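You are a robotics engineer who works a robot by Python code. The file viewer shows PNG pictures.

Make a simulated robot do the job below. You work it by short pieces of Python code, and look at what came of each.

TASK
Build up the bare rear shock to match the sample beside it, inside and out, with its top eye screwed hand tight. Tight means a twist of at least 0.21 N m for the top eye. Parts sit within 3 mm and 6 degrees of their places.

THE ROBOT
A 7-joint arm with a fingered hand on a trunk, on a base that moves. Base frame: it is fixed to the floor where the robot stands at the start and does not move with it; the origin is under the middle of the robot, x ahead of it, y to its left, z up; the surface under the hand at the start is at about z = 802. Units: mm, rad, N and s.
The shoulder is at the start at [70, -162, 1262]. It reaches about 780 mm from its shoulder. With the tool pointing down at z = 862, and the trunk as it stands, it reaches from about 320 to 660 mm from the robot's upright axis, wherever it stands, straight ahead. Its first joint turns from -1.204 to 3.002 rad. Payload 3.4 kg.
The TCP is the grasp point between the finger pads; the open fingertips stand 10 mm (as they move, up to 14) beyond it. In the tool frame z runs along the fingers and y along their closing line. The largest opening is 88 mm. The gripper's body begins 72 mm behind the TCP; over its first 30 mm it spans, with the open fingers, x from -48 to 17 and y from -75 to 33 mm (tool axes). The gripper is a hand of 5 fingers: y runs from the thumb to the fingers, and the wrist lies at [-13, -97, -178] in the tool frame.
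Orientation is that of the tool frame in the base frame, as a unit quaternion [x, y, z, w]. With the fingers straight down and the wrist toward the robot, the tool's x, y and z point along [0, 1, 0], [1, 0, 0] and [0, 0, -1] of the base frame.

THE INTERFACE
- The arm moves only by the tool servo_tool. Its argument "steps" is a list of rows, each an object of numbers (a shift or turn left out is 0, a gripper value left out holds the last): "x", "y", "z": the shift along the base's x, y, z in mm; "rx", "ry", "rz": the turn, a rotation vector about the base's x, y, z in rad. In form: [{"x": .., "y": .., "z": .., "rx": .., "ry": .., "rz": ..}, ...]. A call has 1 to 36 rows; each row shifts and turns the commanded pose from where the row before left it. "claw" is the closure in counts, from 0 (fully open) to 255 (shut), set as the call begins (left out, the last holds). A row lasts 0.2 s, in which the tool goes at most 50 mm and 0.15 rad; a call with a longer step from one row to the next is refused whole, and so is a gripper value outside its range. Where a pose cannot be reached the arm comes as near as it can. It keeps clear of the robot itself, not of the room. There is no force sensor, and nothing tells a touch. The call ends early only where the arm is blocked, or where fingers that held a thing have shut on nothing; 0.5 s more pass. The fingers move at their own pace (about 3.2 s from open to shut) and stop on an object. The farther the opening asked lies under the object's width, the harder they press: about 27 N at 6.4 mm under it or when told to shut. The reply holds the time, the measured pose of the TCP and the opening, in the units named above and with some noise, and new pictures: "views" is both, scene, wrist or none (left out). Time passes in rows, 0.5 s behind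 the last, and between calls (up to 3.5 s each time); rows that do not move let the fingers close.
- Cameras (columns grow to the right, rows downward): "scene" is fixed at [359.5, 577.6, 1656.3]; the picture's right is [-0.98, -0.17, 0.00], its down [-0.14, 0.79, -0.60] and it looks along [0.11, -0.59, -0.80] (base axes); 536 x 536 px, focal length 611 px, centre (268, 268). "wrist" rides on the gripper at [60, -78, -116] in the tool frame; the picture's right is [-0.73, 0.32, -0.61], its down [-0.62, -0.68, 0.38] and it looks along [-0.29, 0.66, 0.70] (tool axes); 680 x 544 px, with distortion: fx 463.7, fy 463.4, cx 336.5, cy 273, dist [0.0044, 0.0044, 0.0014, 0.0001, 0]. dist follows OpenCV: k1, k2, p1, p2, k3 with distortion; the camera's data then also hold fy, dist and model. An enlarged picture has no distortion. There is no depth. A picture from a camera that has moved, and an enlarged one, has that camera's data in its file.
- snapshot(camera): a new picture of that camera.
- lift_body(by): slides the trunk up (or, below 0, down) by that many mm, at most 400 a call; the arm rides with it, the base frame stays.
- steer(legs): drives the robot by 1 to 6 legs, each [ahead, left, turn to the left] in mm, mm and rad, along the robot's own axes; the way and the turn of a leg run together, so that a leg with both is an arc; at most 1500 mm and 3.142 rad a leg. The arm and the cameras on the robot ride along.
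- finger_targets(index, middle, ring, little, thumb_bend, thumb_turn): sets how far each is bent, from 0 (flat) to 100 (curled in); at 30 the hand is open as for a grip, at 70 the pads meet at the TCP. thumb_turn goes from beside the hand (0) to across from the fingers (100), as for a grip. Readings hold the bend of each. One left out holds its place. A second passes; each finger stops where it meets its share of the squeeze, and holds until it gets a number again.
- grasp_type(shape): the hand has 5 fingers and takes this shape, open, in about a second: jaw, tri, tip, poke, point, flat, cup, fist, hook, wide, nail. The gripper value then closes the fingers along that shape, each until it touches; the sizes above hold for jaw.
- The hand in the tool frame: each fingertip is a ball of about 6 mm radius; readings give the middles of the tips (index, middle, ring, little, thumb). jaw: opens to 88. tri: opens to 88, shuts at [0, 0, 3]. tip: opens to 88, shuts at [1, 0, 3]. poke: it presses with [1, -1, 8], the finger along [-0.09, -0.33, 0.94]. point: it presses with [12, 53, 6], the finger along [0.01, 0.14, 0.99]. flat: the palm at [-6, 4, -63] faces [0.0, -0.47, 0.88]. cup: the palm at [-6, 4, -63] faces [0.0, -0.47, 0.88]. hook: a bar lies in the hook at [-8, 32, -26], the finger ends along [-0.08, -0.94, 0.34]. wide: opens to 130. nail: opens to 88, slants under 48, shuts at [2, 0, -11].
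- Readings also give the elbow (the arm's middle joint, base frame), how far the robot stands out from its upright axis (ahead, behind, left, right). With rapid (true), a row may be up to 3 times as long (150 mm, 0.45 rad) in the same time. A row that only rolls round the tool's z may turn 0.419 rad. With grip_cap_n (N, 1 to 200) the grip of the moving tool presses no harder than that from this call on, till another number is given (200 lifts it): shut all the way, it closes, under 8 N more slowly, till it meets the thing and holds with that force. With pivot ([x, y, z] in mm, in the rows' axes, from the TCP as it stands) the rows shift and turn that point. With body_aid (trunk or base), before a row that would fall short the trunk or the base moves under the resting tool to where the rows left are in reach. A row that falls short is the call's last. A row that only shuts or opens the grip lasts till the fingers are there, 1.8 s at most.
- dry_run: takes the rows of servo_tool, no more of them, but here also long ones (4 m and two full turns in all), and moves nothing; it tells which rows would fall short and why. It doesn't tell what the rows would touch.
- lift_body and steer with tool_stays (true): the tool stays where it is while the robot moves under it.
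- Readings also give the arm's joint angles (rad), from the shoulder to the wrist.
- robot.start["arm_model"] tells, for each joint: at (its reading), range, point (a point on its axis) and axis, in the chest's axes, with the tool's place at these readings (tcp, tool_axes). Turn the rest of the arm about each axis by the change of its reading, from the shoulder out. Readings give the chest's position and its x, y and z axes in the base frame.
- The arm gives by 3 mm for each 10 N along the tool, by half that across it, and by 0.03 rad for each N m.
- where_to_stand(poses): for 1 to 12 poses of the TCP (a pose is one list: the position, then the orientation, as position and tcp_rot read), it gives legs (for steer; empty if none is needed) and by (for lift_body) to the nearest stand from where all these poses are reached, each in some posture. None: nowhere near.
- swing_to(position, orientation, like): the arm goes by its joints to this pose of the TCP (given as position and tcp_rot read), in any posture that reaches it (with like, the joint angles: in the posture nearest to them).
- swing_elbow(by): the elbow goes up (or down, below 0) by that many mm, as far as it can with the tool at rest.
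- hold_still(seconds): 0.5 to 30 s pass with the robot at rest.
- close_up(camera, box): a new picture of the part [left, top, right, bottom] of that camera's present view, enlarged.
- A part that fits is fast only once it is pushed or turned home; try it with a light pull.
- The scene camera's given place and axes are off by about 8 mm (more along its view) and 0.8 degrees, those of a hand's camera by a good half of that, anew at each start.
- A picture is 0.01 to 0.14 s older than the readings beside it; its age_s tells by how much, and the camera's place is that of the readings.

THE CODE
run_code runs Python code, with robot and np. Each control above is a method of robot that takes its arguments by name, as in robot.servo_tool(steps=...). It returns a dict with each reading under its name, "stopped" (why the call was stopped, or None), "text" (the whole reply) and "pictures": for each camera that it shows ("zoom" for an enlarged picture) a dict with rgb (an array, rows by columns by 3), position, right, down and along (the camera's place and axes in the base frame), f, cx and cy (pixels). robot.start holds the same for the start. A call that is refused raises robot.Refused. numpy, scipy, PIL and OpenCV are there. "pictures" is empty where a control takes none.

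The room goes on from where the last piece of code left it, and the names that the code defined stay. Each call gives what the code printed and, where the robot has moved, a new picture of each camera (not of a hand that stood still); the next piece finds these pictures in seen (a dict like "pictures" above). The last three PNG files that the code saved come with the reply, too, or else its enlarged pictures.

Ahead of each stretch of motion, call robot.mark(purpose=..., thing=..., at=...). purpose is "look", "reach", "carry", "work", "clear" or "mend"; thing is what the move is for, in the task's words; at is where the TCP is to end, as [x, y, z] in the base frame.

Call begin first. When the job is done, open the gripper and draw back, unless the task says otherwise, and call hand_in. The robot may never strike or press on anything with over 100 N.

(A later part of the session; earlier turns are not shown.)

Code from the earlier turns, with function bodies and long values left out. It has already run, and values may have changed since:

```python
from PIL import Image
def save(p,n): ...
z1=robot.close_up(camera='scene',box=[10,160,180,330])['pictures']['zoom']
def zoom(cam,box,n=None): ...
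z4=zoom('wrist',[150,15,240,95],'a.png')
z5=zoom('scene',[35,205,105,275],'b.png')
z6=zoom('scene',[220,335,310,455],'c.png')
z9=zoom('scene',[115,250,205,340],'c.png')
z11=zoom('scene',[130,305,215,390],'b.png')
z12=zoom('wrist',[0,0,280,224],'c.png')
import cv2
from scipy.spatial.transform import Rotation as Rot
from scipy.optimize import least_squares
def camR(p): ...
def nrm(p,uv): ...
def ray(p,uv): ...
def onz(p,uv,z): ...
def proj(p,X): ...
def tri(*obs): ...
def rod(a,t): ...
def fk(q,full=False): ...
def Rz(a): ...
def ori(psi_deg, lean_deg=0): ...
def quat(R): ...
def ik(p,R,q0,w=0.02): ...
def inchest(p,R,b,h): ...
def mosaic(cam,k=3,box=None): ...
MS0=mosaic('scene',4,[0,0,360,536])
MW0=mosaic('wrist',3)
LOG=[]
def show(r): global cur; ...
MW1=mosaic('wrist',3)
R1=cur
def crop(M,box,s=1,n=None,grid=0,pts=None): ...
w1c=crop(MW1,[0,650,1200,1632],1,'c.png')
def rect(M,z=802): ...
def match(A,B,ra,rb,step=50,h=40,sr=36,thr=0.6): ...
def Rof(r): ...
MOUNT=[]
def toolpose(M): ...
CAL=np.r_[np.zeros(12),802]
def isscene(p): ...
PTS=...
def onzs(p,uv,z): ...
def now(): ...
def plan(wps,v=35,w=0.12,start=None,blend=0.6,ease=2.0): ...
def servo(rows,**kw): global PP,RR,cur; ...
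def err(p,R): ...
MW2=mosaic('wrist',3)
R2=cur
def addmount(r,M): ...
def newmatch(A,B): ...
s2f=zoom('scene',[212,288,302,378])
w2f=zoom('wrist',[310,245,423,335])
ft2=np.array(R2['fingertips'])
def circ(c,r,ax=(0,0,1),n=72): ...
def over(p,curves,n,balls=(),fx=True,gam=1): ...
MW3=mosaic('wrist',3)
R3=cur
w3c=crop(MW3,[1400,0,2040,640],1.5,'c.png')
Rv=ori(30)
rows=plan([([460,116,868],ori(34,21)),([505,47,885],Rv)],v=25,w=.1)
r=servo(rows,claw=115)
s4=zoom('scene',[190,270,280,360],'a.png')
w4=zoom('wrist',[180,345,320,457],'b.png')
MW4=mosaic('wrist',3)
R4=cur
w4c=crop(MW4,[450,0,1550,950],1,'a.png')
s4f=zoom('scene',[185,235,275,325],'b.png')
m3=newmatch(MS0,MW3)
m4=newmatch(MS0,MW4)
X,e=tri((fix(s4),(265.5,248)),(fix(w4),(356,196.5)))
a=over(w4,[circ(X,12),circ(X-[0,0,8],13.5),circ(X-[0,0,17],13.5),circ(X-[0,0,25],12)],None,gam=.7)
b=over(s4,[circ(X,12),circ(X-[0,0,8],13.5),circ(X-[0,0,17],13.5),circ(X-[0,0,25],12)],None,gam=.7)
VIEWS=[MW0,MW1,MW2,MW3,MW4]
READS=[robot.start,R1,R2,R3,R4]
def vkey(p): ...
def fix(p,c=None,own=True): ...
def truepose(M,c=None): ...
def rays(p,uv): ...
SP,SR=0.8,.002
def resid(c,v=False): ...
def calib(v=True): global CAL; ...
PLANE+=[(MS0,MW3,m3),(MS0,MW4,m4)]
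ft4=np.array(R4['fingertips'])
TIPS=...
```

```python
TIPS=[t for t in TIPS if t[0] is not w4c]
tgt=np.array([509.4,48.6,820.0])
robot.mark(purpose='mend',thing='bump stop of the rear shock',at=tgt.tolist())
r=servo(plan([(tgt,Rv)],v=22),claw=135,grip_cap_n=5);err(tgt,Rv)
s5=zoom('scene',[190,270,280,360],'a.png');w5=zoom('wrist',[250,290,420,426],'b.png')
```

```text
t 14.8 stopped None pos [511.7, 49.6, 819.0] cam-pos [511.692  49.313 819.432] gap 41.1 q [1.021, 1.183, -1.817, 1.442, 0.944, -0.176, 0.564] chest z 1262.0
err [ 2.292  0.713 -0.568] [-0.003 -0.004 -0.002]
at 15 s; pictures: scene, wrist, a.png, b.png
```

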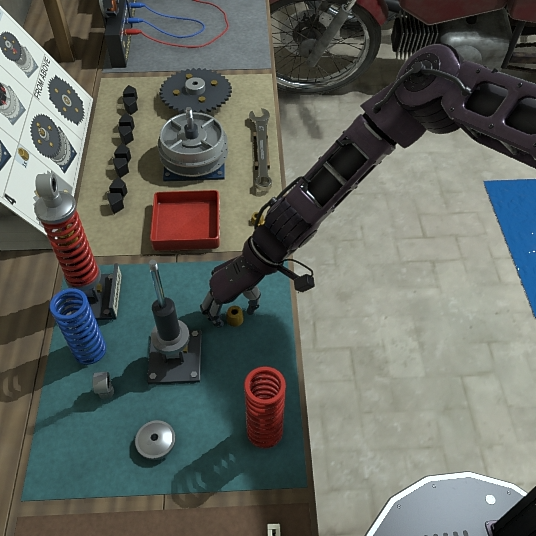

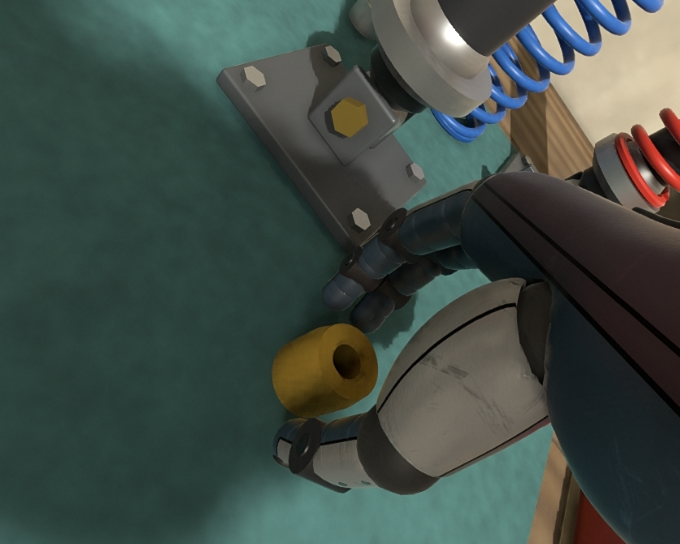

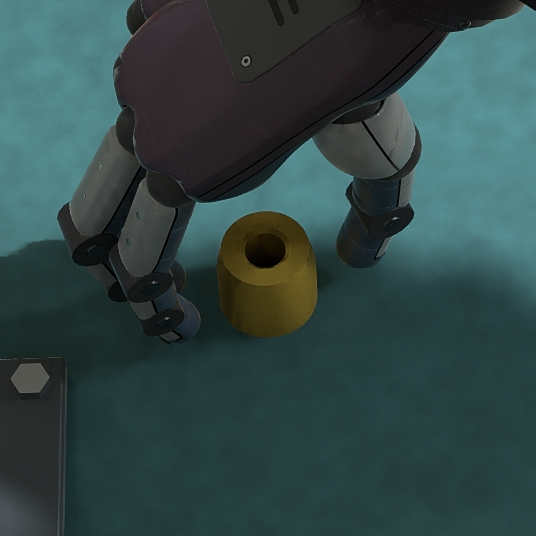

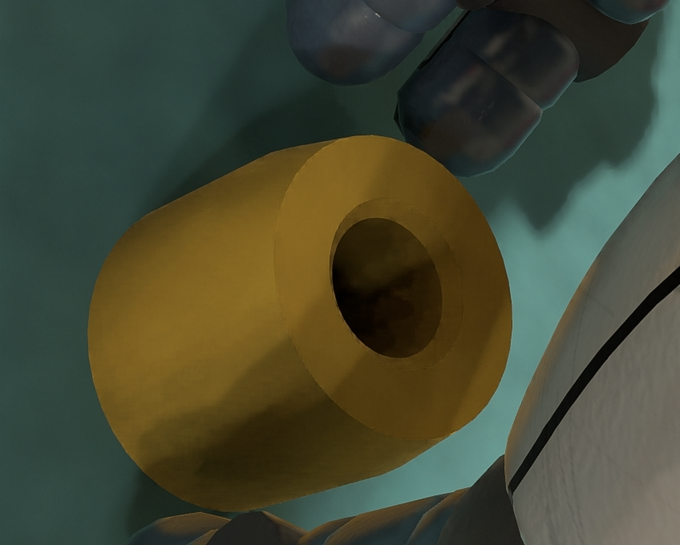

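```python
X,e=tri((fix(s5),(265.5,248)),(fix(w5),(396,284.5)));print(X,e,RR.T@(X-PP))
d=tgt-PP
r=servo([dict(x=d[0]*.8,y=d[1]*.8,z=0.3),{},{},{},{},{}],claw=198,grip_cap_n=5);err(tgt,Rv);print(r['fingertips'],r['bend'])
s6=zoom('scene',[190,270,280,360],'a.png');w6=zoom('wrist',[250,290,420,426],'b.png')
```

```text
[509.735  48.869 828.575] [0.39, 0.39] [ 0.552 -1.898 -9.15 ]
t 16.5 stopped None pos [510.8, 49.0, 818.6] cam-pos [510.905  48.047 818.818] gap 21.6 q [1.011, 1.19, -1.803, 1.452, 0.93, -0.183, 0.572] chest z 1262.0
err [ 1.505 -0.553 -1.182] [-0.005 -0.001 -0.001]
[[6.8, 16.5, 3.0], [-6.7, 16.7, 3.0], [-20.9, -6.3, -51.4], [-30.9, -5.4, -57.2], [0.4, -17.1, 2.7]] [61.0, 60.0, 99.0, 100.0, 61.0, 100.0]
at 16 s; pictures: scene, wrist, a.png, b.png
```

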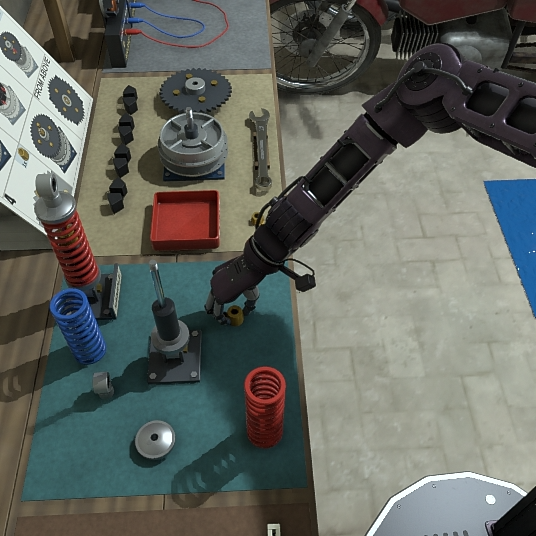

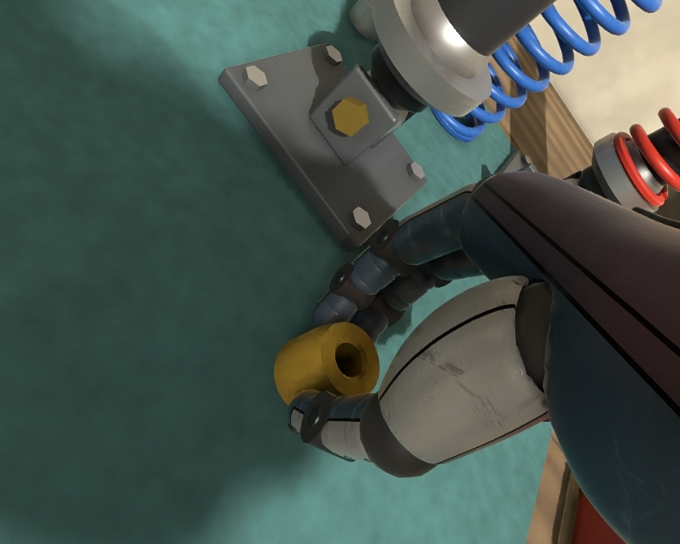

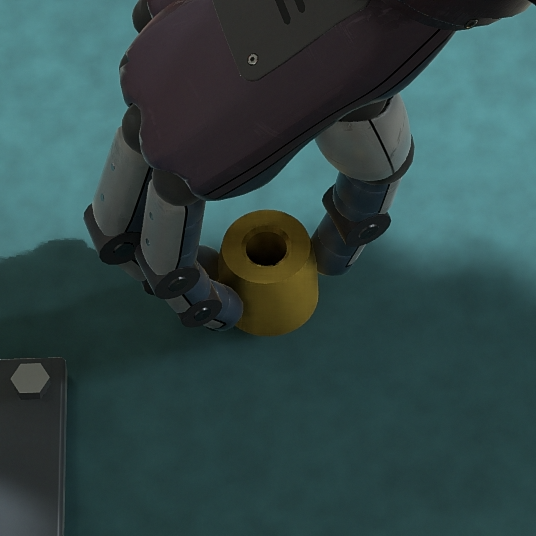

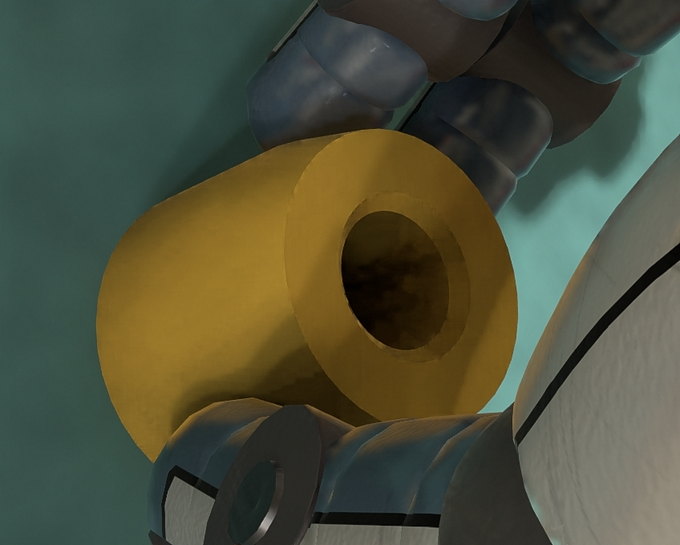

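```python
AX=np.array([586.5,134.8])
def onaxis(p,uv,ax):
    o,d=ray(fix(p),uv);t=((np.array(ax)-o[:2])@d[:2])/(d[:2]@d[:2]);return o+t*d
print('rod top',onaxis(z9,(225,75),AX),'seat',onaxis(z11,(252,190),AX))
ZT=onaxis(z9,(225,75),AX)[2]
R40=ori(38);tgt=np.r_[AX,ZT+15+12]
robot.mark(purpose='carry',thing='bump stop of the rear shock',at=[586.5,134.8,1000])
P0,R0=now()
rows=[dict(z=4),dict(z=10)]+plan([([518,57,1030],ori(34)),([545,88,ZT+45],ori(36)),(tgt+[0,0,8],R40),(tgt,R40)],start=(P0+[0,0,14],R0),v=32,blend=.45)
print(len(rows),robot.dry_run(steps=rows)['text'])
r=servo(rows);err(tgt,R40);print(r['fingertips'])
s7=zoom('scene',[108,210,198,300],'a.png');w7=zoom('wrist',[170,295,400,479],'b.png')
```

```text
rod top [ 586.385  134.74  1047.457] seat [586.462 134.78  871.905]
15 every row is in reach
fingertips at the last pose, as now bent (base frame): [[593.0, 152.0, 1072.0], [603.0, 141.0, 1072.0], [593.0, 116.0, 1127.0], [599.0, 108.0, 1132.0], [572.0, 126.0, 1072.0]]
t 20.2 stopped None pos [584.9, 135.8, 1074.1] cam-pos [ 585.804  136.45  1075.16 ] gap 21.9 q [1.689, 1.148, -1.766, 1.569, 1.58, -0.836, 0.061] chest z 1261.5
err [-0.696  1.65   0.703] [ 0.    -0.003  0.005]
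[[6.8, 16.5, 3.0], [-6.7, 16.7, 3.0], [-20.3, -4.1, -53.6], [-30.7, -5.3, -58.3], [-0.3, -16.6, 2.0]]
at 20 s; pictures: scene, wrist, a.png, b.png
```

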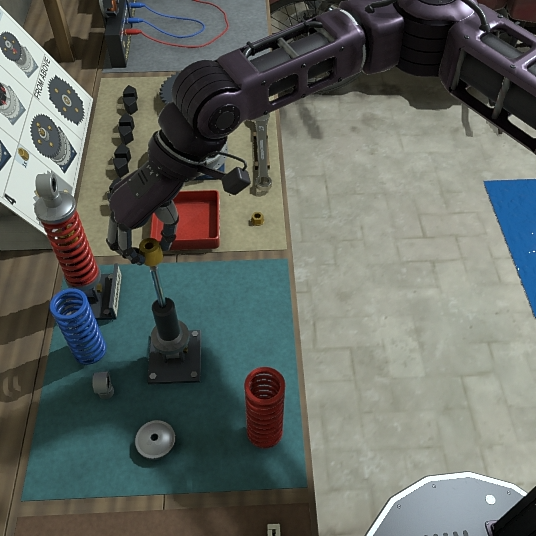

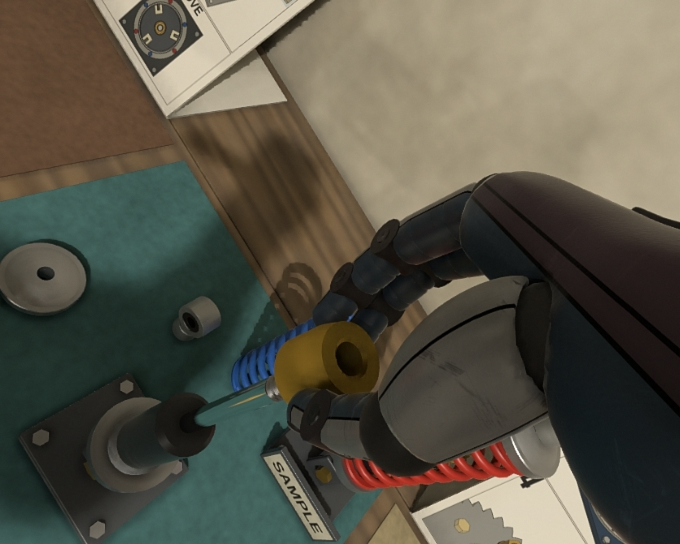

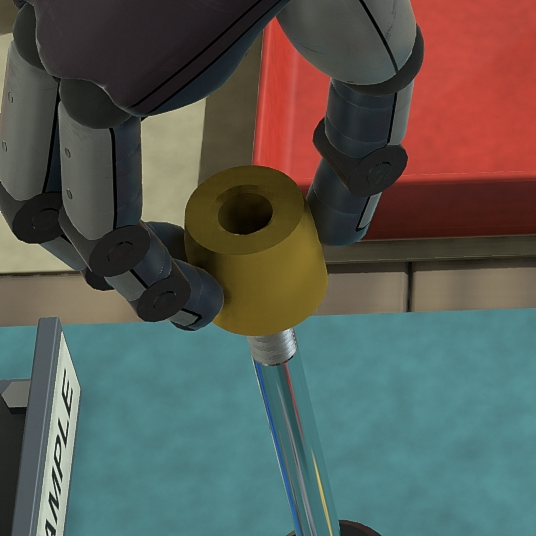

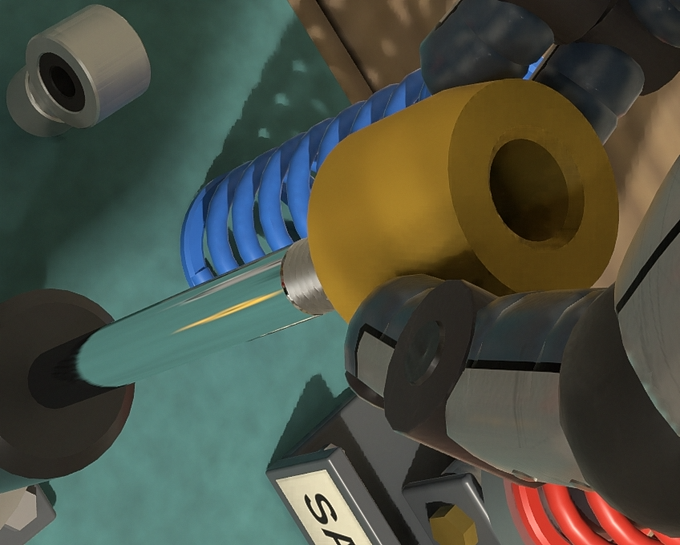

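```python
from scipy.ndimage import map_coordinates
MW7=mosaic('wrist',3);R7=cur
def snap(p,pts,rad=3,sg=1.0):
    im=cv2.GaussianBlur(np.sqrt(p['rgb'].astype(np.float32)),(0,0),sg)
    gx=cv2.Sobel(im,cv2.CV_32F,1,0);gy=cv2.Sobel(im,cv2.CV_32F,0,1);mag=np.sqrt((gx**2+gy**2).sum(2))
    J=[cv2.GaussianBlur(a.sum(2),(0,0),2.5) for a in (gx*gx,gx*gy,gy*gy)];out=[]
    for u,v in pts:
        i,j=int(round(v)),int(round(u));th=.5*np.arctan2(2*J[1][i,j],J[0][i,j]-J[2][i,j]);n=np.array([np.cos(th),np.sin(th)])
        t=np.arange(-rad,rad+.01,.1);m=map_coordinates(mag,[v+t*n[1],u+t*n[0]],order=3,prefilter=False)
        out.append(np.array([u,v])+t[m.argmax()]*n)
    return np.array(out)
def axv(a,b): v=np.array([a,b,1.]);return v/np.linalg.norm(v)
def d_circle(p,pts,c,r,ax):
    # signed distance (mm, across the ray) from rays to a circle; + outside
    d=rays(p,pts);o=p['position'];t=((c-o)@ax)/(d@ax);X=o+d*t[:,None];v=X-c;n=np.linalg.norm(v,axis=1);u=v/n[:,None]
    tn=np.cross(ax,u);w=np.cross(d,tn);w/=np.linalg.norm(w,axis=1)[:,None]
    return (n-r)*abs((w*u).sum(1))
def d_sil(p,pts,c,prof,ax):
    prof=np.array(prof,float);hs=[]
    for a,b in zip(prof[:-1],prof[1:]): hs+=list(np.linspace(a,b,max(2,int(np.linalg.norm(a-b))+2)))
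    return np.min([d_circle(p,pts,c+ax*h,r,ax) for h,r in hs],0)
def ycont(p,excl=(),step=8):
    im=cv2.GaussianBlur(p['rgb'].astype(np.float32),(0,0),.8);m=((im[...,0]-im[...,2])/(im[...,0]+im[...,2]+8)>.25)&(im[...,1]>.55*im[...,0])
    cs,_=cv2.findContours(m.astype(np.uint8),cv2.RETR_EXTERNAL,cv2.CHAIN_APPROX_NONE);c=max(cs,key=cv2.contourArea)[::step,0]
    c=[q for q in c if not any(b[0]<=q[0]<=b[2] and b[1]<=q[1]<=b[3] for b in excl)]
    return snap(p,c,2)
ob=[(fix(s4),ycont(s4),snap(s4,[(222,248),(232,272),(265,285),(298,273),(309,248)])),(fix(w4),ycont(w4),snap(w4,[(230,190),(242,124),(275,80),(245,260),(290,315)])),
(fix(w5),ycont(w5,[(150,470,480,545)]),snap(w5,[(274,240),(290,175),(285,320),(325,385)]))]
def f(x):
    out=[];ax=np.array([0,0,1.]);pr=[(0,x[3]),(-x[4],x[5]),(-x[6]+x[7],x[5]),(-x[6],x[8])]
    for i,(p,s,t) in enumerate(ob):
        c=x[:3]+(x[9:12] if i==2 else 0);out+=[d_sil(p,s,c,pr,ax),d_circle(p,t,c,x[3],ax)]
    return np.concatenate(out+[x[9:12]*.3])
s=least_squares(f,[509.7,48.7,828,12,7,13.5,24,6,12.5,0,0,0],loss='soft_l1',f_scale=.15);print(s.x,s.fun.std());x=s.x
BP=[(0,x[3]),(-x[4],x[5]),(-x[6]+x[7],x[5]),(-x[6],x[8])]
w7c=crop(MW7,[0,700,1000,1632],1,'a.png');w7d=zoom('wrist',[215,345,328,435],'b.png');w7e=zoom('wrist',[250,290,420,426],'c.png')
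```

```text
[509.919  48.794 827.847  11.954   8.08   13.467  23.855   2.479  13.444   0.991  -0.262   0.117] 0.056185525870983306
at 20 s; pictures: a.png, b.png, c.png
```

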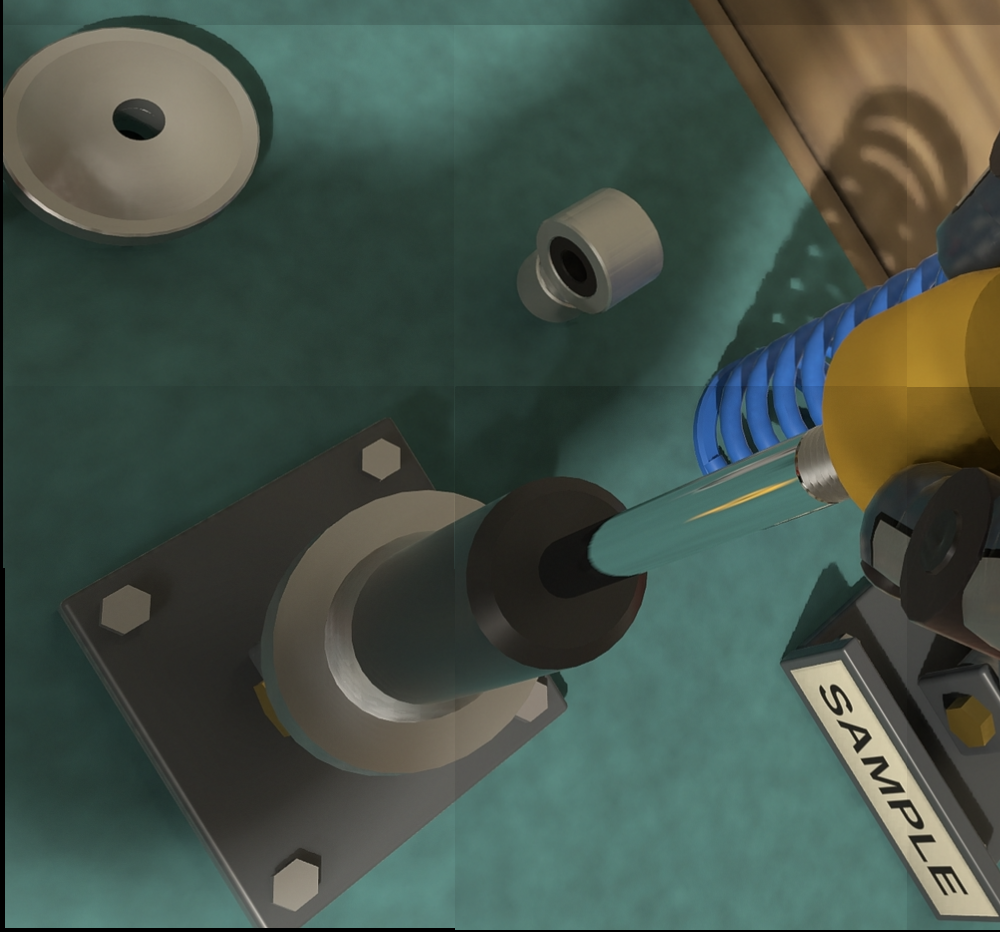

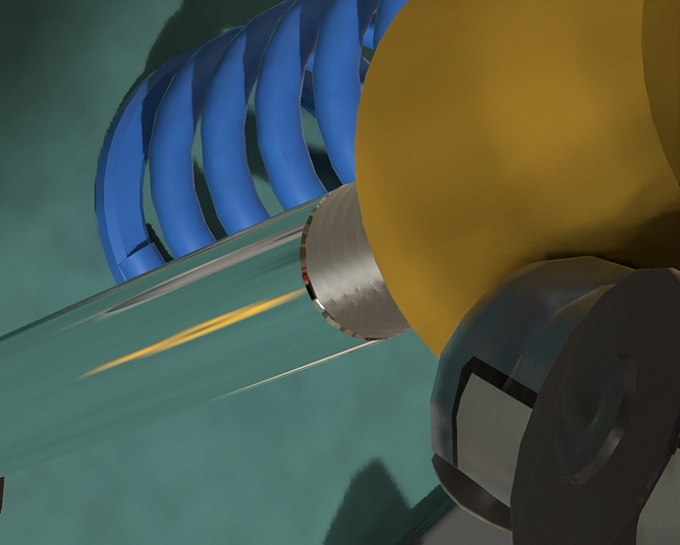

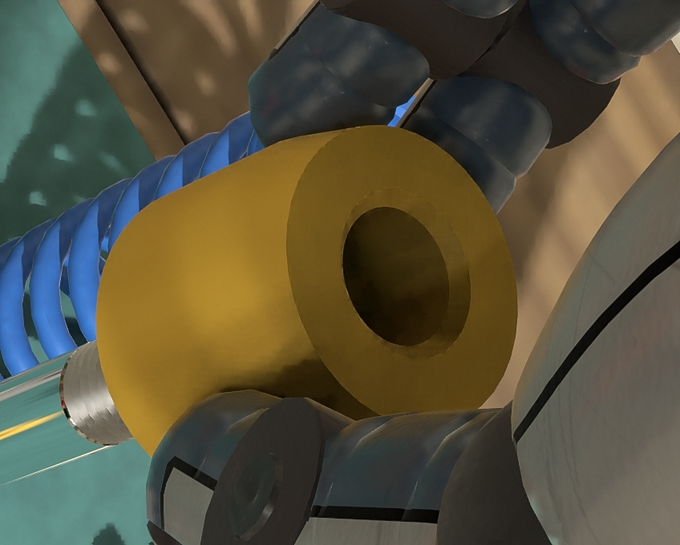

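```python
def addview(M,r,pts={}):
    VIEWS.append(M);READS.append(r);global CAL;CAL=np.r_[CAL,np.zeros(6)]
    m=newmatch(MS0,M);print('matches',len(m))
    if len(m)>3: PLANE.append((MS0,M,m))
    for k,v in pts.items(): PTS[k].append(v)
addview(MW7,R7,{'bolt a':(w7c,(381.5,459)),'bolt b':(w7c,(126,609)),'bolt c':(w7c,(295.5,884.5)),'caphole':(w7c,(139,119.5)),'bush':(w7c,(573,267))})
PTS.pop('bolt d');calib(False)
def fitrod(obs,z0=1036):
    def f(x):
        return np.concatenate([d_sil(fix(p),s,np.r_[x[:2],z0],[(0,x[2]),(-84,x[2])],np.array([0,0,1.])) for p,s in obs])
    s=least_squares(f,np.r_[AX,5],loss='soft_l1',f_scale=.1);print('rod',s.x,s.fun);return s.x
rodS=(z9,snap(z9,[(213,135),(222,175),(233,225),(243,270),(254,310),(298,295),(258,118)],3))
rodW=(w7d,snap(w7d,[(20,331),(80,304),(160,268),(240,232),(300,205),(350,352),(300,371),(260,386)],3))
rx=fitrod([rodS,rodW])
ob=[(fix(s7),ycont(s7,[(150,215,228,330),(298,170,340,255)]),snap(s7,[(186,215),(200,241),(245,255),(285,241),(303,212)])),
(fix(w7e),ycont(w7e,[(145,375,500,545)]),snap(w7e,[(287,240),(298,172),(320,143),(300,320),(335,378)]))]
def f(x):
    ax=axv(x[3],x[4]);return np.concatenate([np.r_[d_sil(p,s,x[:3],BP,ax),d_circle(p,t,x[:3],BP[0][1],ax)] for p,s,t in ob])
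s=least_squares(f,np.r_[PP+[0,0,9],0,0],loss='soft_l1',f_scale=.15);x=s.x;axb=axv(*x[3:]);bot=x[:3]-24*axb
print('bump',x,s.fun.std(),'bottom',bot,'true tcp',truepose(MW7)[0])
print('hole',d_circle(fix(w7e),snap(w7e,[(343,262),(385,207),(449,290),(408,345)]),x[:3]-axb*1.3,0.01,axb))
for hh in (1,1.5): print([np.linalg.norm(q-(x[:3]-axb*hh)) for q in onzs(fix(w7e),snap(w7e,[(343,262),(385,207),(449,290),(408,345)]),x[2]-hh)])
cs=[circ(x[:3],12,axb),circ(bot,13.45,axb),circ(np.r_[rx[:2],ZT],4),circ(np.r_[rx[:2],ZT-12],5)]
a=over(w7e,cs,None,gam=.7);b=over(s7,cs,None,gam=.7);Image.fromarray(np.hstack([a[:536],b])).save('a.png')
Xs,e=tri((fix(z4),(392,192)),(fix(z5),(232,203)));print('sample bump top',Xs,e)
Xs=onz(fix(z4),(392,192),976)
cs=[circ(Xs,12),circ(Xs-[0,0,8],13.5),circ(Xs-[0,0,24],13.5)]
a=over(z4,cs,None,gam=.7);b=over(z5,cs,None,gam=.7);Image.fromarray(np.hstack([a[:536],b])).save('b.png')
```

```text
matches 22
[ -0.762  -7.397   9.779  -0.     -0.002  -0.012  -1.387  -2.019  -0.557  -0.007   0.008  -0.    804.2  ] 
sd [1.148 0.789 1.512 0.001 0.001 0.002 0.34  0.408 0.496 0.001 0.001 0.002 0.693] 60.854490275513385
0 [ 0.094  0.118 -0.03 ] [-0.737  1.244  1.542] reading-cam [ 0.913 -0.389  0.374] [ 0.549 -0.473 -0.452]
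1 [-0.308  0.356  0.036] [-0.321  0.755 -0.01 ] reading-cam [-0.088  0.448 -0.51 ] [-0.544  2.252 -0.081]
2 [-0.176 -0.523 -0.785] [ 0.989  0.496 -1.187] reading-cam [ 1.837 -0.973 -1.036] [ 0.506 -1.942 -0.355]
3 [0.326 0.353 0.416] [ 0.025 -0.508 -0.752] reading-cam [ 1.459 -1.291 -0.416] [-0.774  0.216 -2.167]
4 [0.945 0.159 0.194] [ 0.236 -1.134  0.128] reading-cam [ 1.003  1.707 -0.664] [-2.486  0.117  0.345]
5 [-0.918 -0.32  -0.364] [-0.783  0.115 -0.749] reading-cam [-0.904 -0.65  -1.06 ] [ 0.75  -0.051 -2.19 ]
rod [586.69  135.586   4.932] [-0.279  0.029 -0.035  0.207 -0.001 -0.132  0.092 -0.039  0.025 -0.08   0.021  0.087 -0.034  0.01   0.034]
bump [ 582.873  136.37  1089.673   -0.064   -0.016] 4.3315719433977495 bottom [ 584.413  136.742 1065.725] true tcp [ 584.886  136.13  1074.796]
hole [5.888 4.612 3.09  6.401]
[np.float64(7.972780497225226), np.float64(4.83475886603844), np.float64(3.2437965167799567), np.float64(7.293368629761319)]
[np.float64(7.573472010808864), np.float64(4.705172728941968), np.float64(3.459297623070758), np.float64(7.051985358241386)]
sample bump top [755.361  52.433 975.296] [0.23, 0.23]
at 20 s; pictures: a.png, b.png
```

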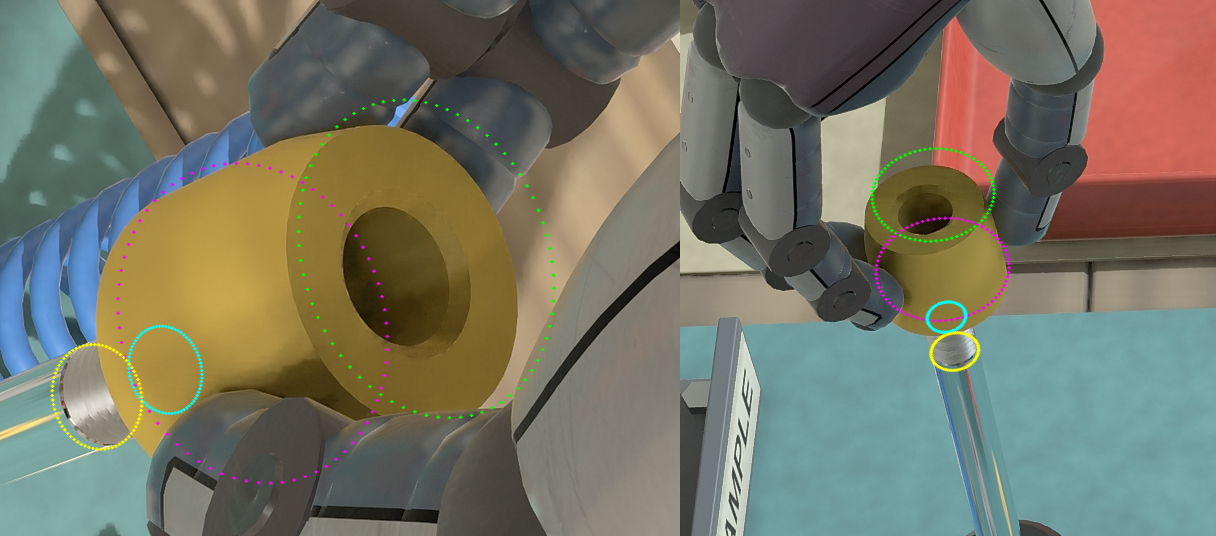

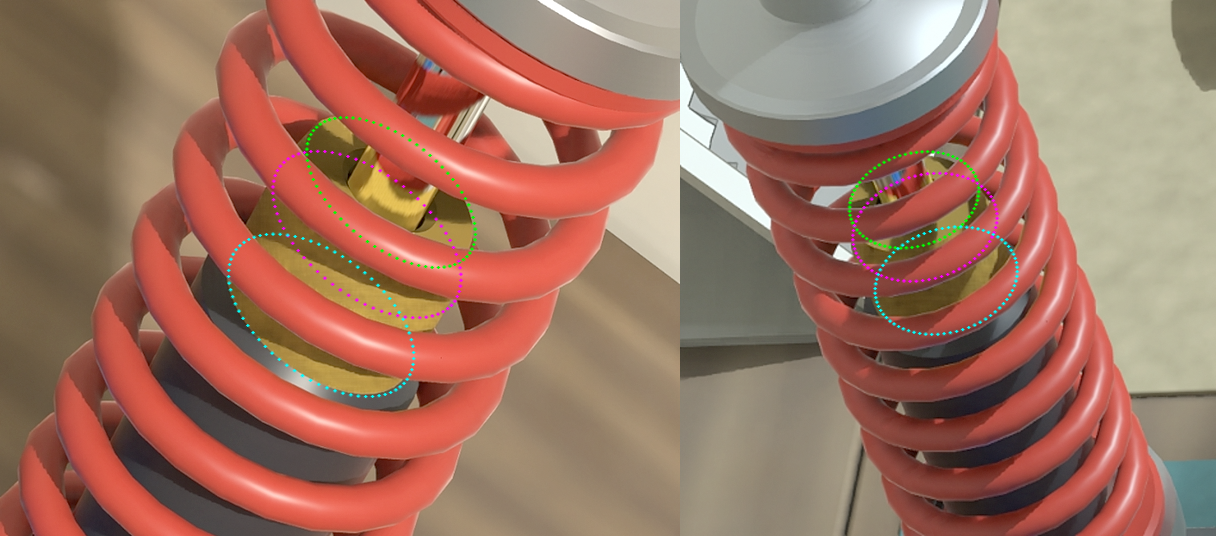

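```python
ob=[(fix(s7),snap(s7,[(186,205),(200,180),(225,168),(255,166),(285,176),(322,252),(327,280),(318,310),(295,328),(265,335),(235,331)]),snap(s7,[(200,241),(245,255),(285,241),(303,212)])),
(fix(w7e),snap(w7e,[(125,422),(105,375),(97,315),(105,258),(135,214),(180,191),(240,162),(370,126),(430,140),(480,185),(510,245),(516,310),(500,375)]),snap(w7e,[(287,240),(298,172),(320,143),(300,320),(335,378)]))]
s=least_squares(f,np.r_[PP+[0,0,9],0,0],loss='soft_l1',f_scale=.15);x=s.x;axb=axv(*x[3:]);bot=x[:3]-24*axb
print('bump',x,s.fun.std(),'bottom',bot,'true tcp',truepose(MW7)[0])
for hh in (1,1.5): print([np.linalg.norm(q-(x[:3]-axb*hh)) for q in onzs(fix(w7e),snap(w7e,[(343,262),(385,207),(449,290),(408,345)]),x[2]-hh)])
cs=[circ(x[:3],12,axb),circ(bot,13.45,axb),circ(np.r_[rx[:2],ZT],4),circ(np.r_[rx[:2],ZT-12],5)]
a=over(w7e,cs,None,gam=.7);b=over(s7,cs,None,gam=.7);Image.fromarray(np.hstack([a[:536],b])).save('a.png')
c9=crop(z9,[170,40,290,160],6);over(c9,[circ(np.r_[rx[:2],ZT],4.2),circ(np.r_[rx[:2],ZT-10],5)],'b.png')
```

```text
bump [ 585.834  135.766 1083.316    0.012   -0.022] 0.175341142508144 bottom [ 585.536  136.285 1059.323] true tcp [ 584.886  136.13  1074.796]
[np.float64(5.607631828471567), np.float64(5.5162217992055345), np.float64(5.2147979427924565), np.float64(5.616636196343923)]
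[np.float64(5.207705059926042), np.float64(5.662260799851433), np.float64(5.657876467093114), np.float64(5.520850611927425)]
at 20 s; pictures: a.png, b.png
```

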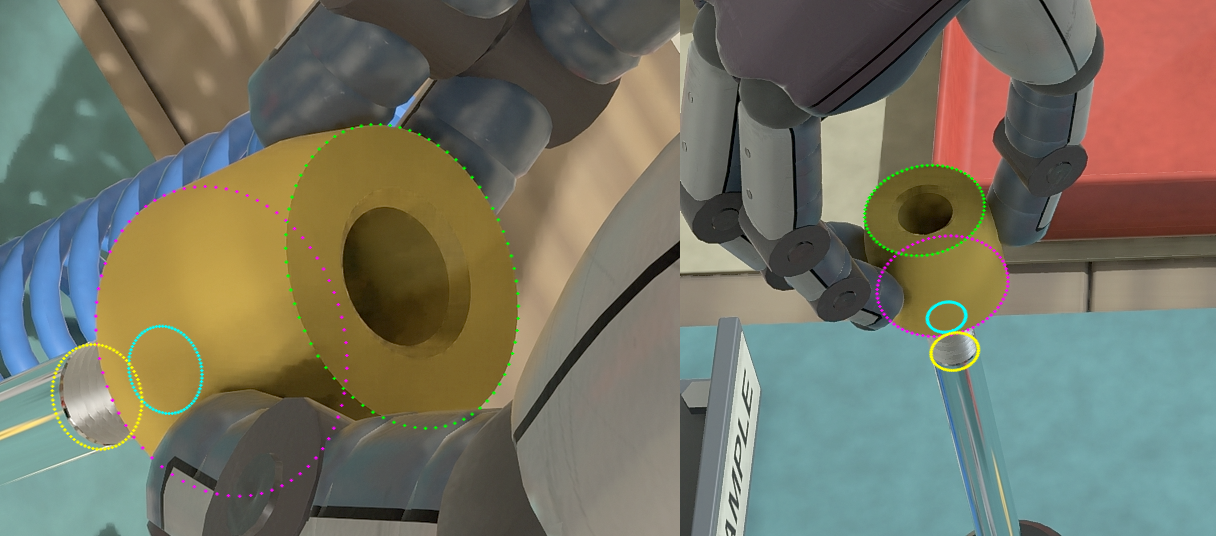

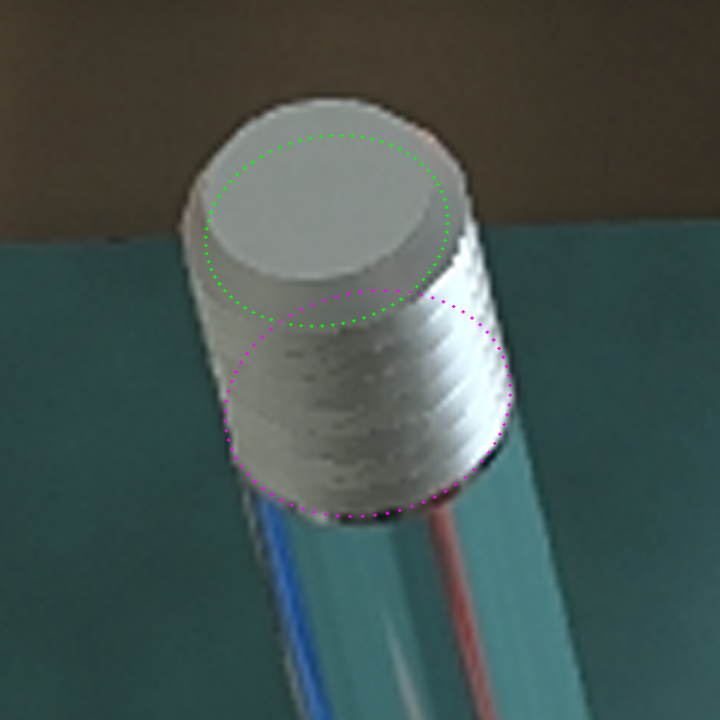

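```python
AX=rx[:2].copy();ZT=1050.0
def align(ax):
    v=np.cross(ax,[0,0,1.]);return Rot.from_rotvec(v).as_matrix()
P0,R0=toolpose(MW7);Pt,Rt=truepose(MW7)
bt=Rt.T@(bot-Pt);Rg=align(axb)@R0;off=P0-Pt
def tcp_for(zb): return np.r_[AX,zb]+off-Rg@bt
robot.mark(purpose='carry',thing='bump stop of the rear shock',at=tcp_for(980).round(1).tolist())
r=servo(plan([(tcp_for(1051),Rg)],v=5));err(tcp_for(1051),Rg)
e=(PP+RR@bt)-off-np.r_[AX,1051];print(e)
if np.linalg.norm(e[:2])<1.6:
    r=servo(plan([(tcp_for(1048),Rg),(tcp_for(1030),Rg)],v=6));err(tcp_for(1030),Rg)
s8=zoom('scene',[108,220,198,310],'a.png');w8=zoom('wrist',[250,290,420,426],'b.png')
```

```text
t 21.5 stopped None pos [586.6, 136.5, 1065.6] cam-pos [ 586.515  135.262 1067.093] gap 21.9 q [1.679, 1.145, -1.775, 1.576, 1.541, -0.822, 0.08] chest z 1261.5
err [-0.249 -0.811  0.266] [ 0.002  0.001 -0.   ]
[-0.265 -0.781  0.265]
t 23.2 stopped None pos [585.5, 135.6, 1045.4] cam-pos [ 584.73   136.44  1045.494] gap 20.0 q [1.632, 1.143, -1.784, 1.573, 1.517, -0.771, 0.089] chest z 1261.5
err [-2.033  0.367 -0.334] [0.003 0.    0.   ]
at 23 s; pictures: scene, wrist, a.png, b.png
```

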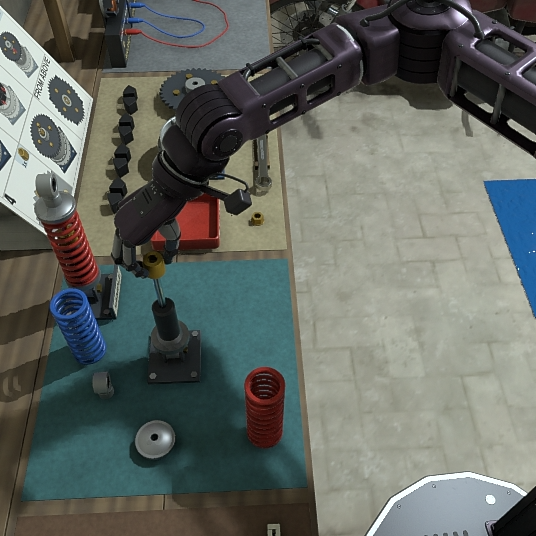

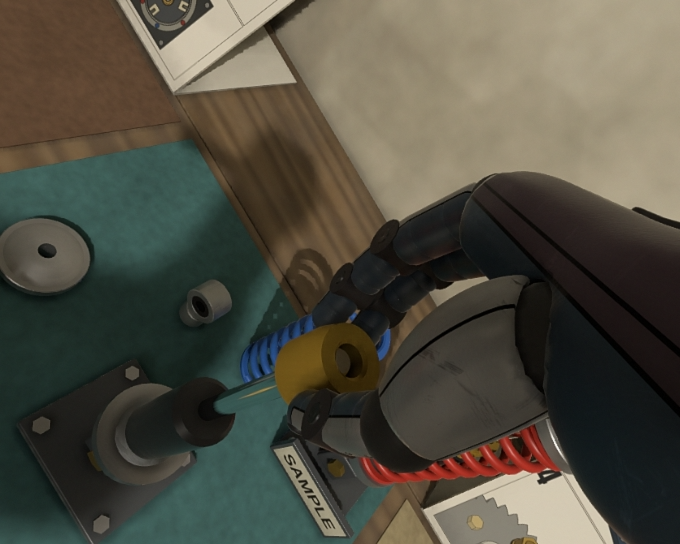

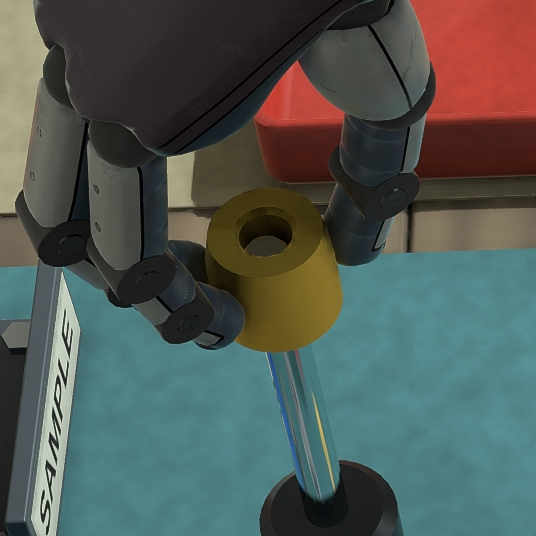

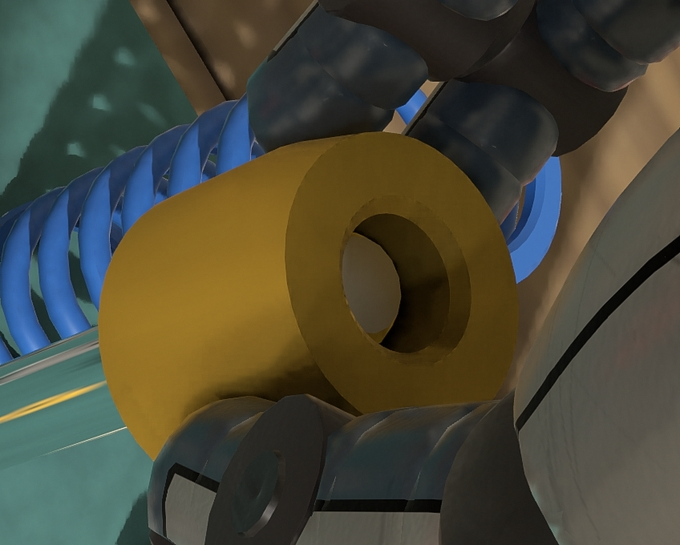

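```python
CP=tcp_for(1030)+[-.3,.3,-.3];CR=Rg.copy();ERRS=[]
def servo(rows,**kw):
    global cur,PP,RR,CP,CR
    r=robot.servo_tool(steps=rows,views='wrist',**kw);cur=r
    for w in rows:
        CP=CP+[w.get(k,0) for k in 'xyz'];CR=Rot.from_rotvec([w.get(k,0) for k in('rx','ry','rz')]).as_matrix()@CR
    addmount(r,r['pictures']['wrist']);P,R=toolpose(r['pictures']['wrist'])
    PP=(P+r['position'])/2;RR=Rot.from_matrix([R,Rof(r)]).mean().as_matrix()
    LOG.append({k:v for k,v in r.items() if k not in('pictures','text')})
    ERRS.append(np.r_[PP-CP,Rot.from_matrix(RR@CR.T).as_rotvec()*1000])
    print('t',r['clock'],'stopped',r['stopped'],'pos',r['position'],'cam-pos',P,'gap',r['finger_gap'],'q',r['joint angles'],'chest z',r['chest position'][2],'\n  cmd',CP,'meas-cmd',ERRS[-1])
    extra=[k for k in r if k not in robot.start and k!='joints allow a turn about the tool\'s z of']
    if extra: print({k:r[k] for k in extra})
    return r
def now(): return CP.copy(),CR.copy()
r=servo(plan([(CP-[0,0,48],CR)],v=12))
if abs(ERRS[-1][2])<2:
    robot.mark(purpose='clear',thing='bump stop of the rear shock',at=[586.5,136,1085])
    r=servo([{}],claw=130)
s8=zoom('scene',[112,245,202,335],'a.png')
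```

```text
t 24.8 stopped None pos [585.8, 137.7, 997.6] cam-pos [586.356 137.805 998.417] gap 21.1 q [1.522, 1.115, -1.798, 1.536, 1.468, -0.656, 0.101] chest z 1261.5 
  cmd [586.463 136.373 997.527] meas-cmd [-0.385  1.38   0.481  3.649  0.606 -0.104]
t 26.3 stopped None pos [585.9, 137.9, 997.5] cam-pos [586.359 137.984 998.319] gap 43.2 q [1.522, 1.115, -1.798, 1.534, 1.468, -0.656, 0.101] chest z 1261.5 
  cmd [586.463 136.373 997.527] meas-cmd [-0.334  1.569  0.382  3.552  0.596 -0.101]
at 26 s; pictures: scene, wrist, a.png
```

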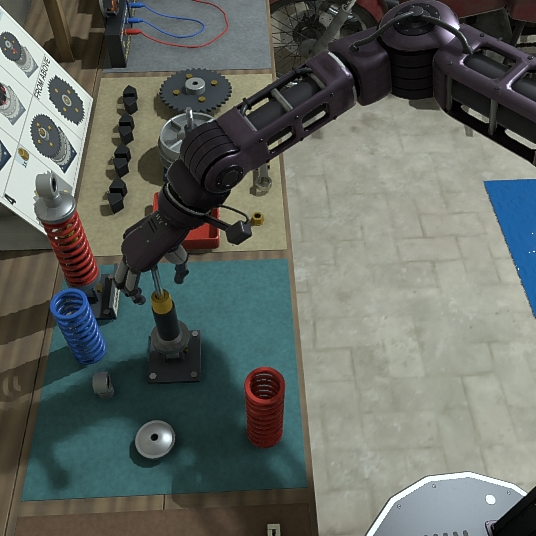

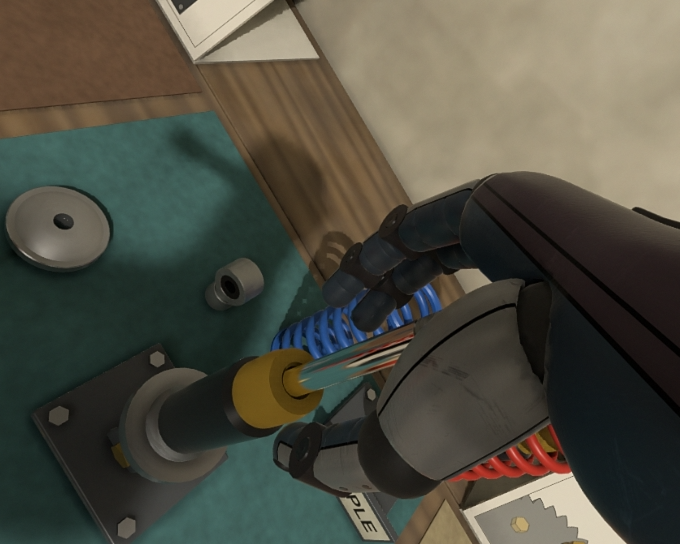

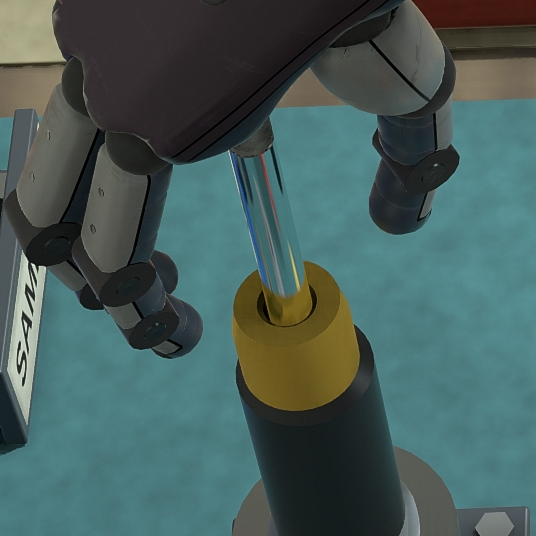

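```python
print('bump top',onaxis(s8,(287,301),AX))
Z=np.array([0,0,1.])
pS=snap(z6,[(177,225),(190,177),(225,150),(300,147),(340,172),(360,225)]);pW=snap(w1c,[(600,778),(660,760),(710,773),(745,803),(760,840)])
pSi=snap(z6,[(196,222),(210,185),(268,156),(322,178),(341,222),(325,264),(268,288),(215,267)])
s=least_squares(lambda x:np.r_[d_sil(fix(z6),pS,x[:3],[(0,x[3]-1),(-1,x[3])],Z),d_sil(fix(w1c),pW,x[:3],[(0,x[3]-1),(-1,x[3])],Z),d_circle(fix(z6),pSi,x[:3],x[4],Z)],[426,228,960,26,20]);print(s.x,s.fun);SPR=s.x
def unwrap(M,ax,z0,z1,rr=23,s=4):
    q=fix(M);a=np.arctan2(q['position'][1]-ax[1],q['position'][0]-ax[0])
    t,zz=np.meshgrid(np.linspace(-1.3,1.3,240),np.arange(z1,z0,-1/s))
    X=np.c_[ax[0]+rr*np.cos(a+t.ravel()),ax[1]+rr*np.sin(a+t.ravel()),zz.ravel()];uv=proj(q,X).reshape(*t.shape,2).astype(np.float32)
    return cv2.remap(M['rgb'],uv[...,0],uv[...,1],cv2.INTER_LINEAR)
SAX=np.array([755.0,52.4]);BAX=onz(fix(z1),(186,455),SPR[2])[:2];print(BAX)
Image.fromarray(np.hstack([unwrap(MW2,SPR,794,984),unwrap(MW0,SAX,862,1052),unwrap(MW0,BAX,794,984),unwrap(z1,SAX,862,1052),unwrap(z6,SPR,794,984)])).save('a.png')
over(crop(MW2,[0,0,700,1100]),[circ(SPR[:3],SPR[3]),circ(np.r_[SPR[:2],804.2],SPR[3])],'b.png')
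```

```text
bump top [586.911 135.702 976.264]
[425.855 227.636 954.791  25.99   20.1  ] [ 0.235  0.377  0.245 -0.083 -0.344 -0.58   1.217 -0.388 -0.292 -0.236 -0.172 -0.193 -0.536  0.719  0.351  0.075  0.039 -0.29  -0.118]
[712.18  159.671]
at 26 s; pictures: a.png, b.png
```

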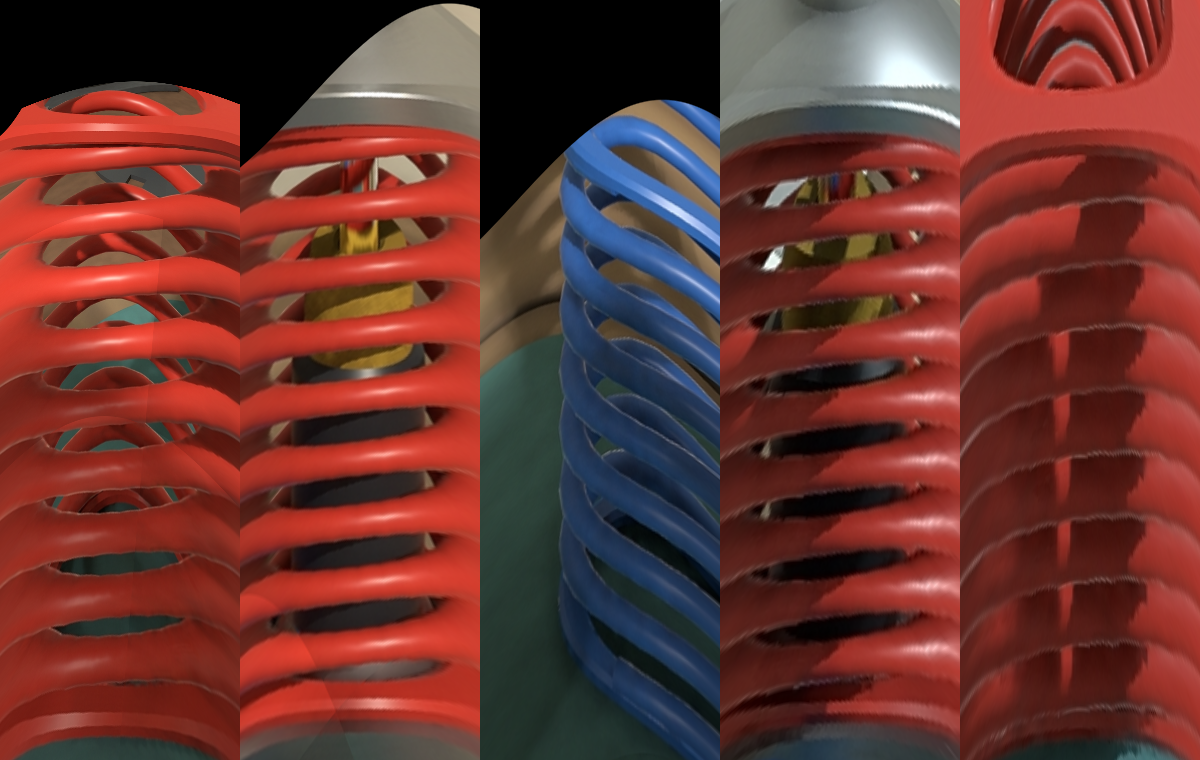

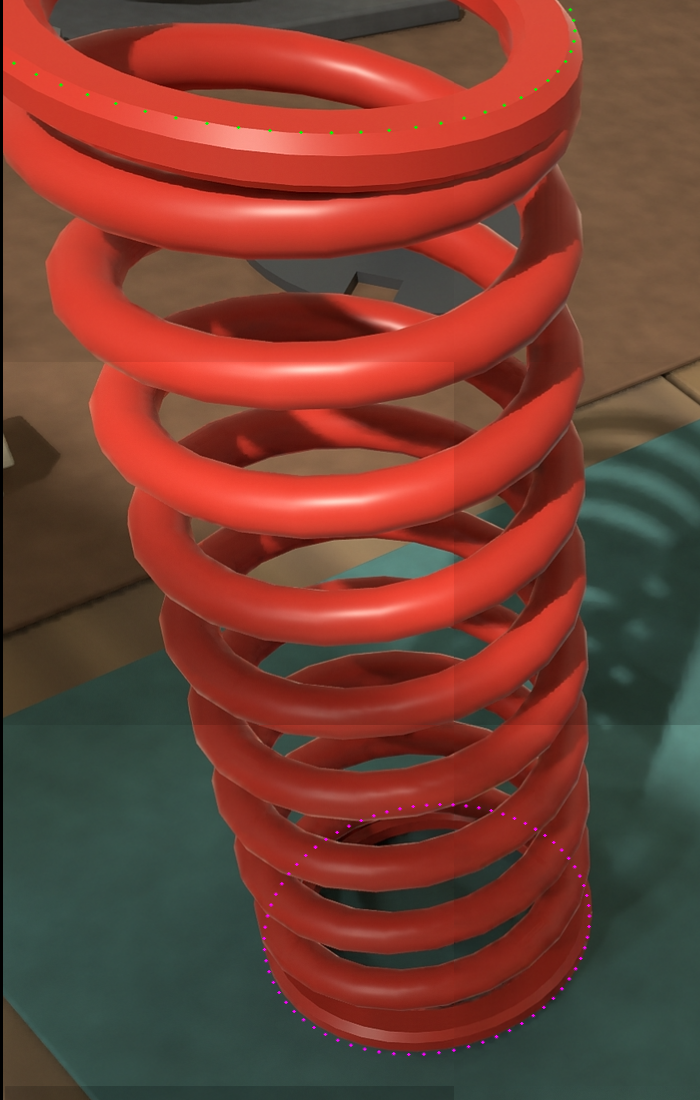

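```python
Rs=ori(38);tgt=np.array([425.7,227.9,943.0])
robot.mark(purpose='reach',thing='red spring',at=tgt.tolist())
rows=plan([([584,138,1072],Rs),([520,175,1075],Rs),([428,227,1015],Rs),(tgt+[0,0,40],Rs),(tgt,Rs)],v=28,blend=.45,ease=2.5)
print(len(rows),robot.dry_run(steps=rows)['text'])
r=servo(rows,claw=45);print(r['fingertips'])
s9=zoom('scene',[210,335,320,445],'a.png');w9=zoom('wrist',[170,250,450,474],'b.png')
cs=[circ([425.7,227.9,953],26),circ([425.7,227.9,805],26)]
a=over(w9,cs,None,gam=.8);b=over(s9,cs,None,[PP+RR@np.array(r['fingertips'][i]) for i in (0,1,4)],gam=.8);Image.fromarray(np.hstack([a[:536],b])).save('c.png')
```

```text
15 every row is in reach
fingertips at the last pose, as now bent (base frame): [[442.0, 251.0, 940.0], [453.0, 239.0, 940.0], [433.0, 207.0, 990.0], [439.0, 199.0, 997.0], [403.0, 211.0, 941.0]]
t 29.7 stopped None pos [423.6, 228.3, 944.1] cam-pos [424.526 228.552 943.261] gap 72.0 q [1.356, 1.126, -1.878, 2.189, 0.579, -0.841, 1.112] chest z 1261.9 
  cmd [425.698 227.903 942.999] meas-cmd [-1.635  0.523  0.681 -1.623  1.641 -4.897]
[[7.9, 42.1, 2.6], [-8.2, 42.4, 3.1], [-20.7, -6.3, -45.9], [-30.7, -6.5, -51.9], [-0.4, -43.6, 2.3]]
at 30 s; pictures: scene, wrist, a.png, b.png, c.png
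```

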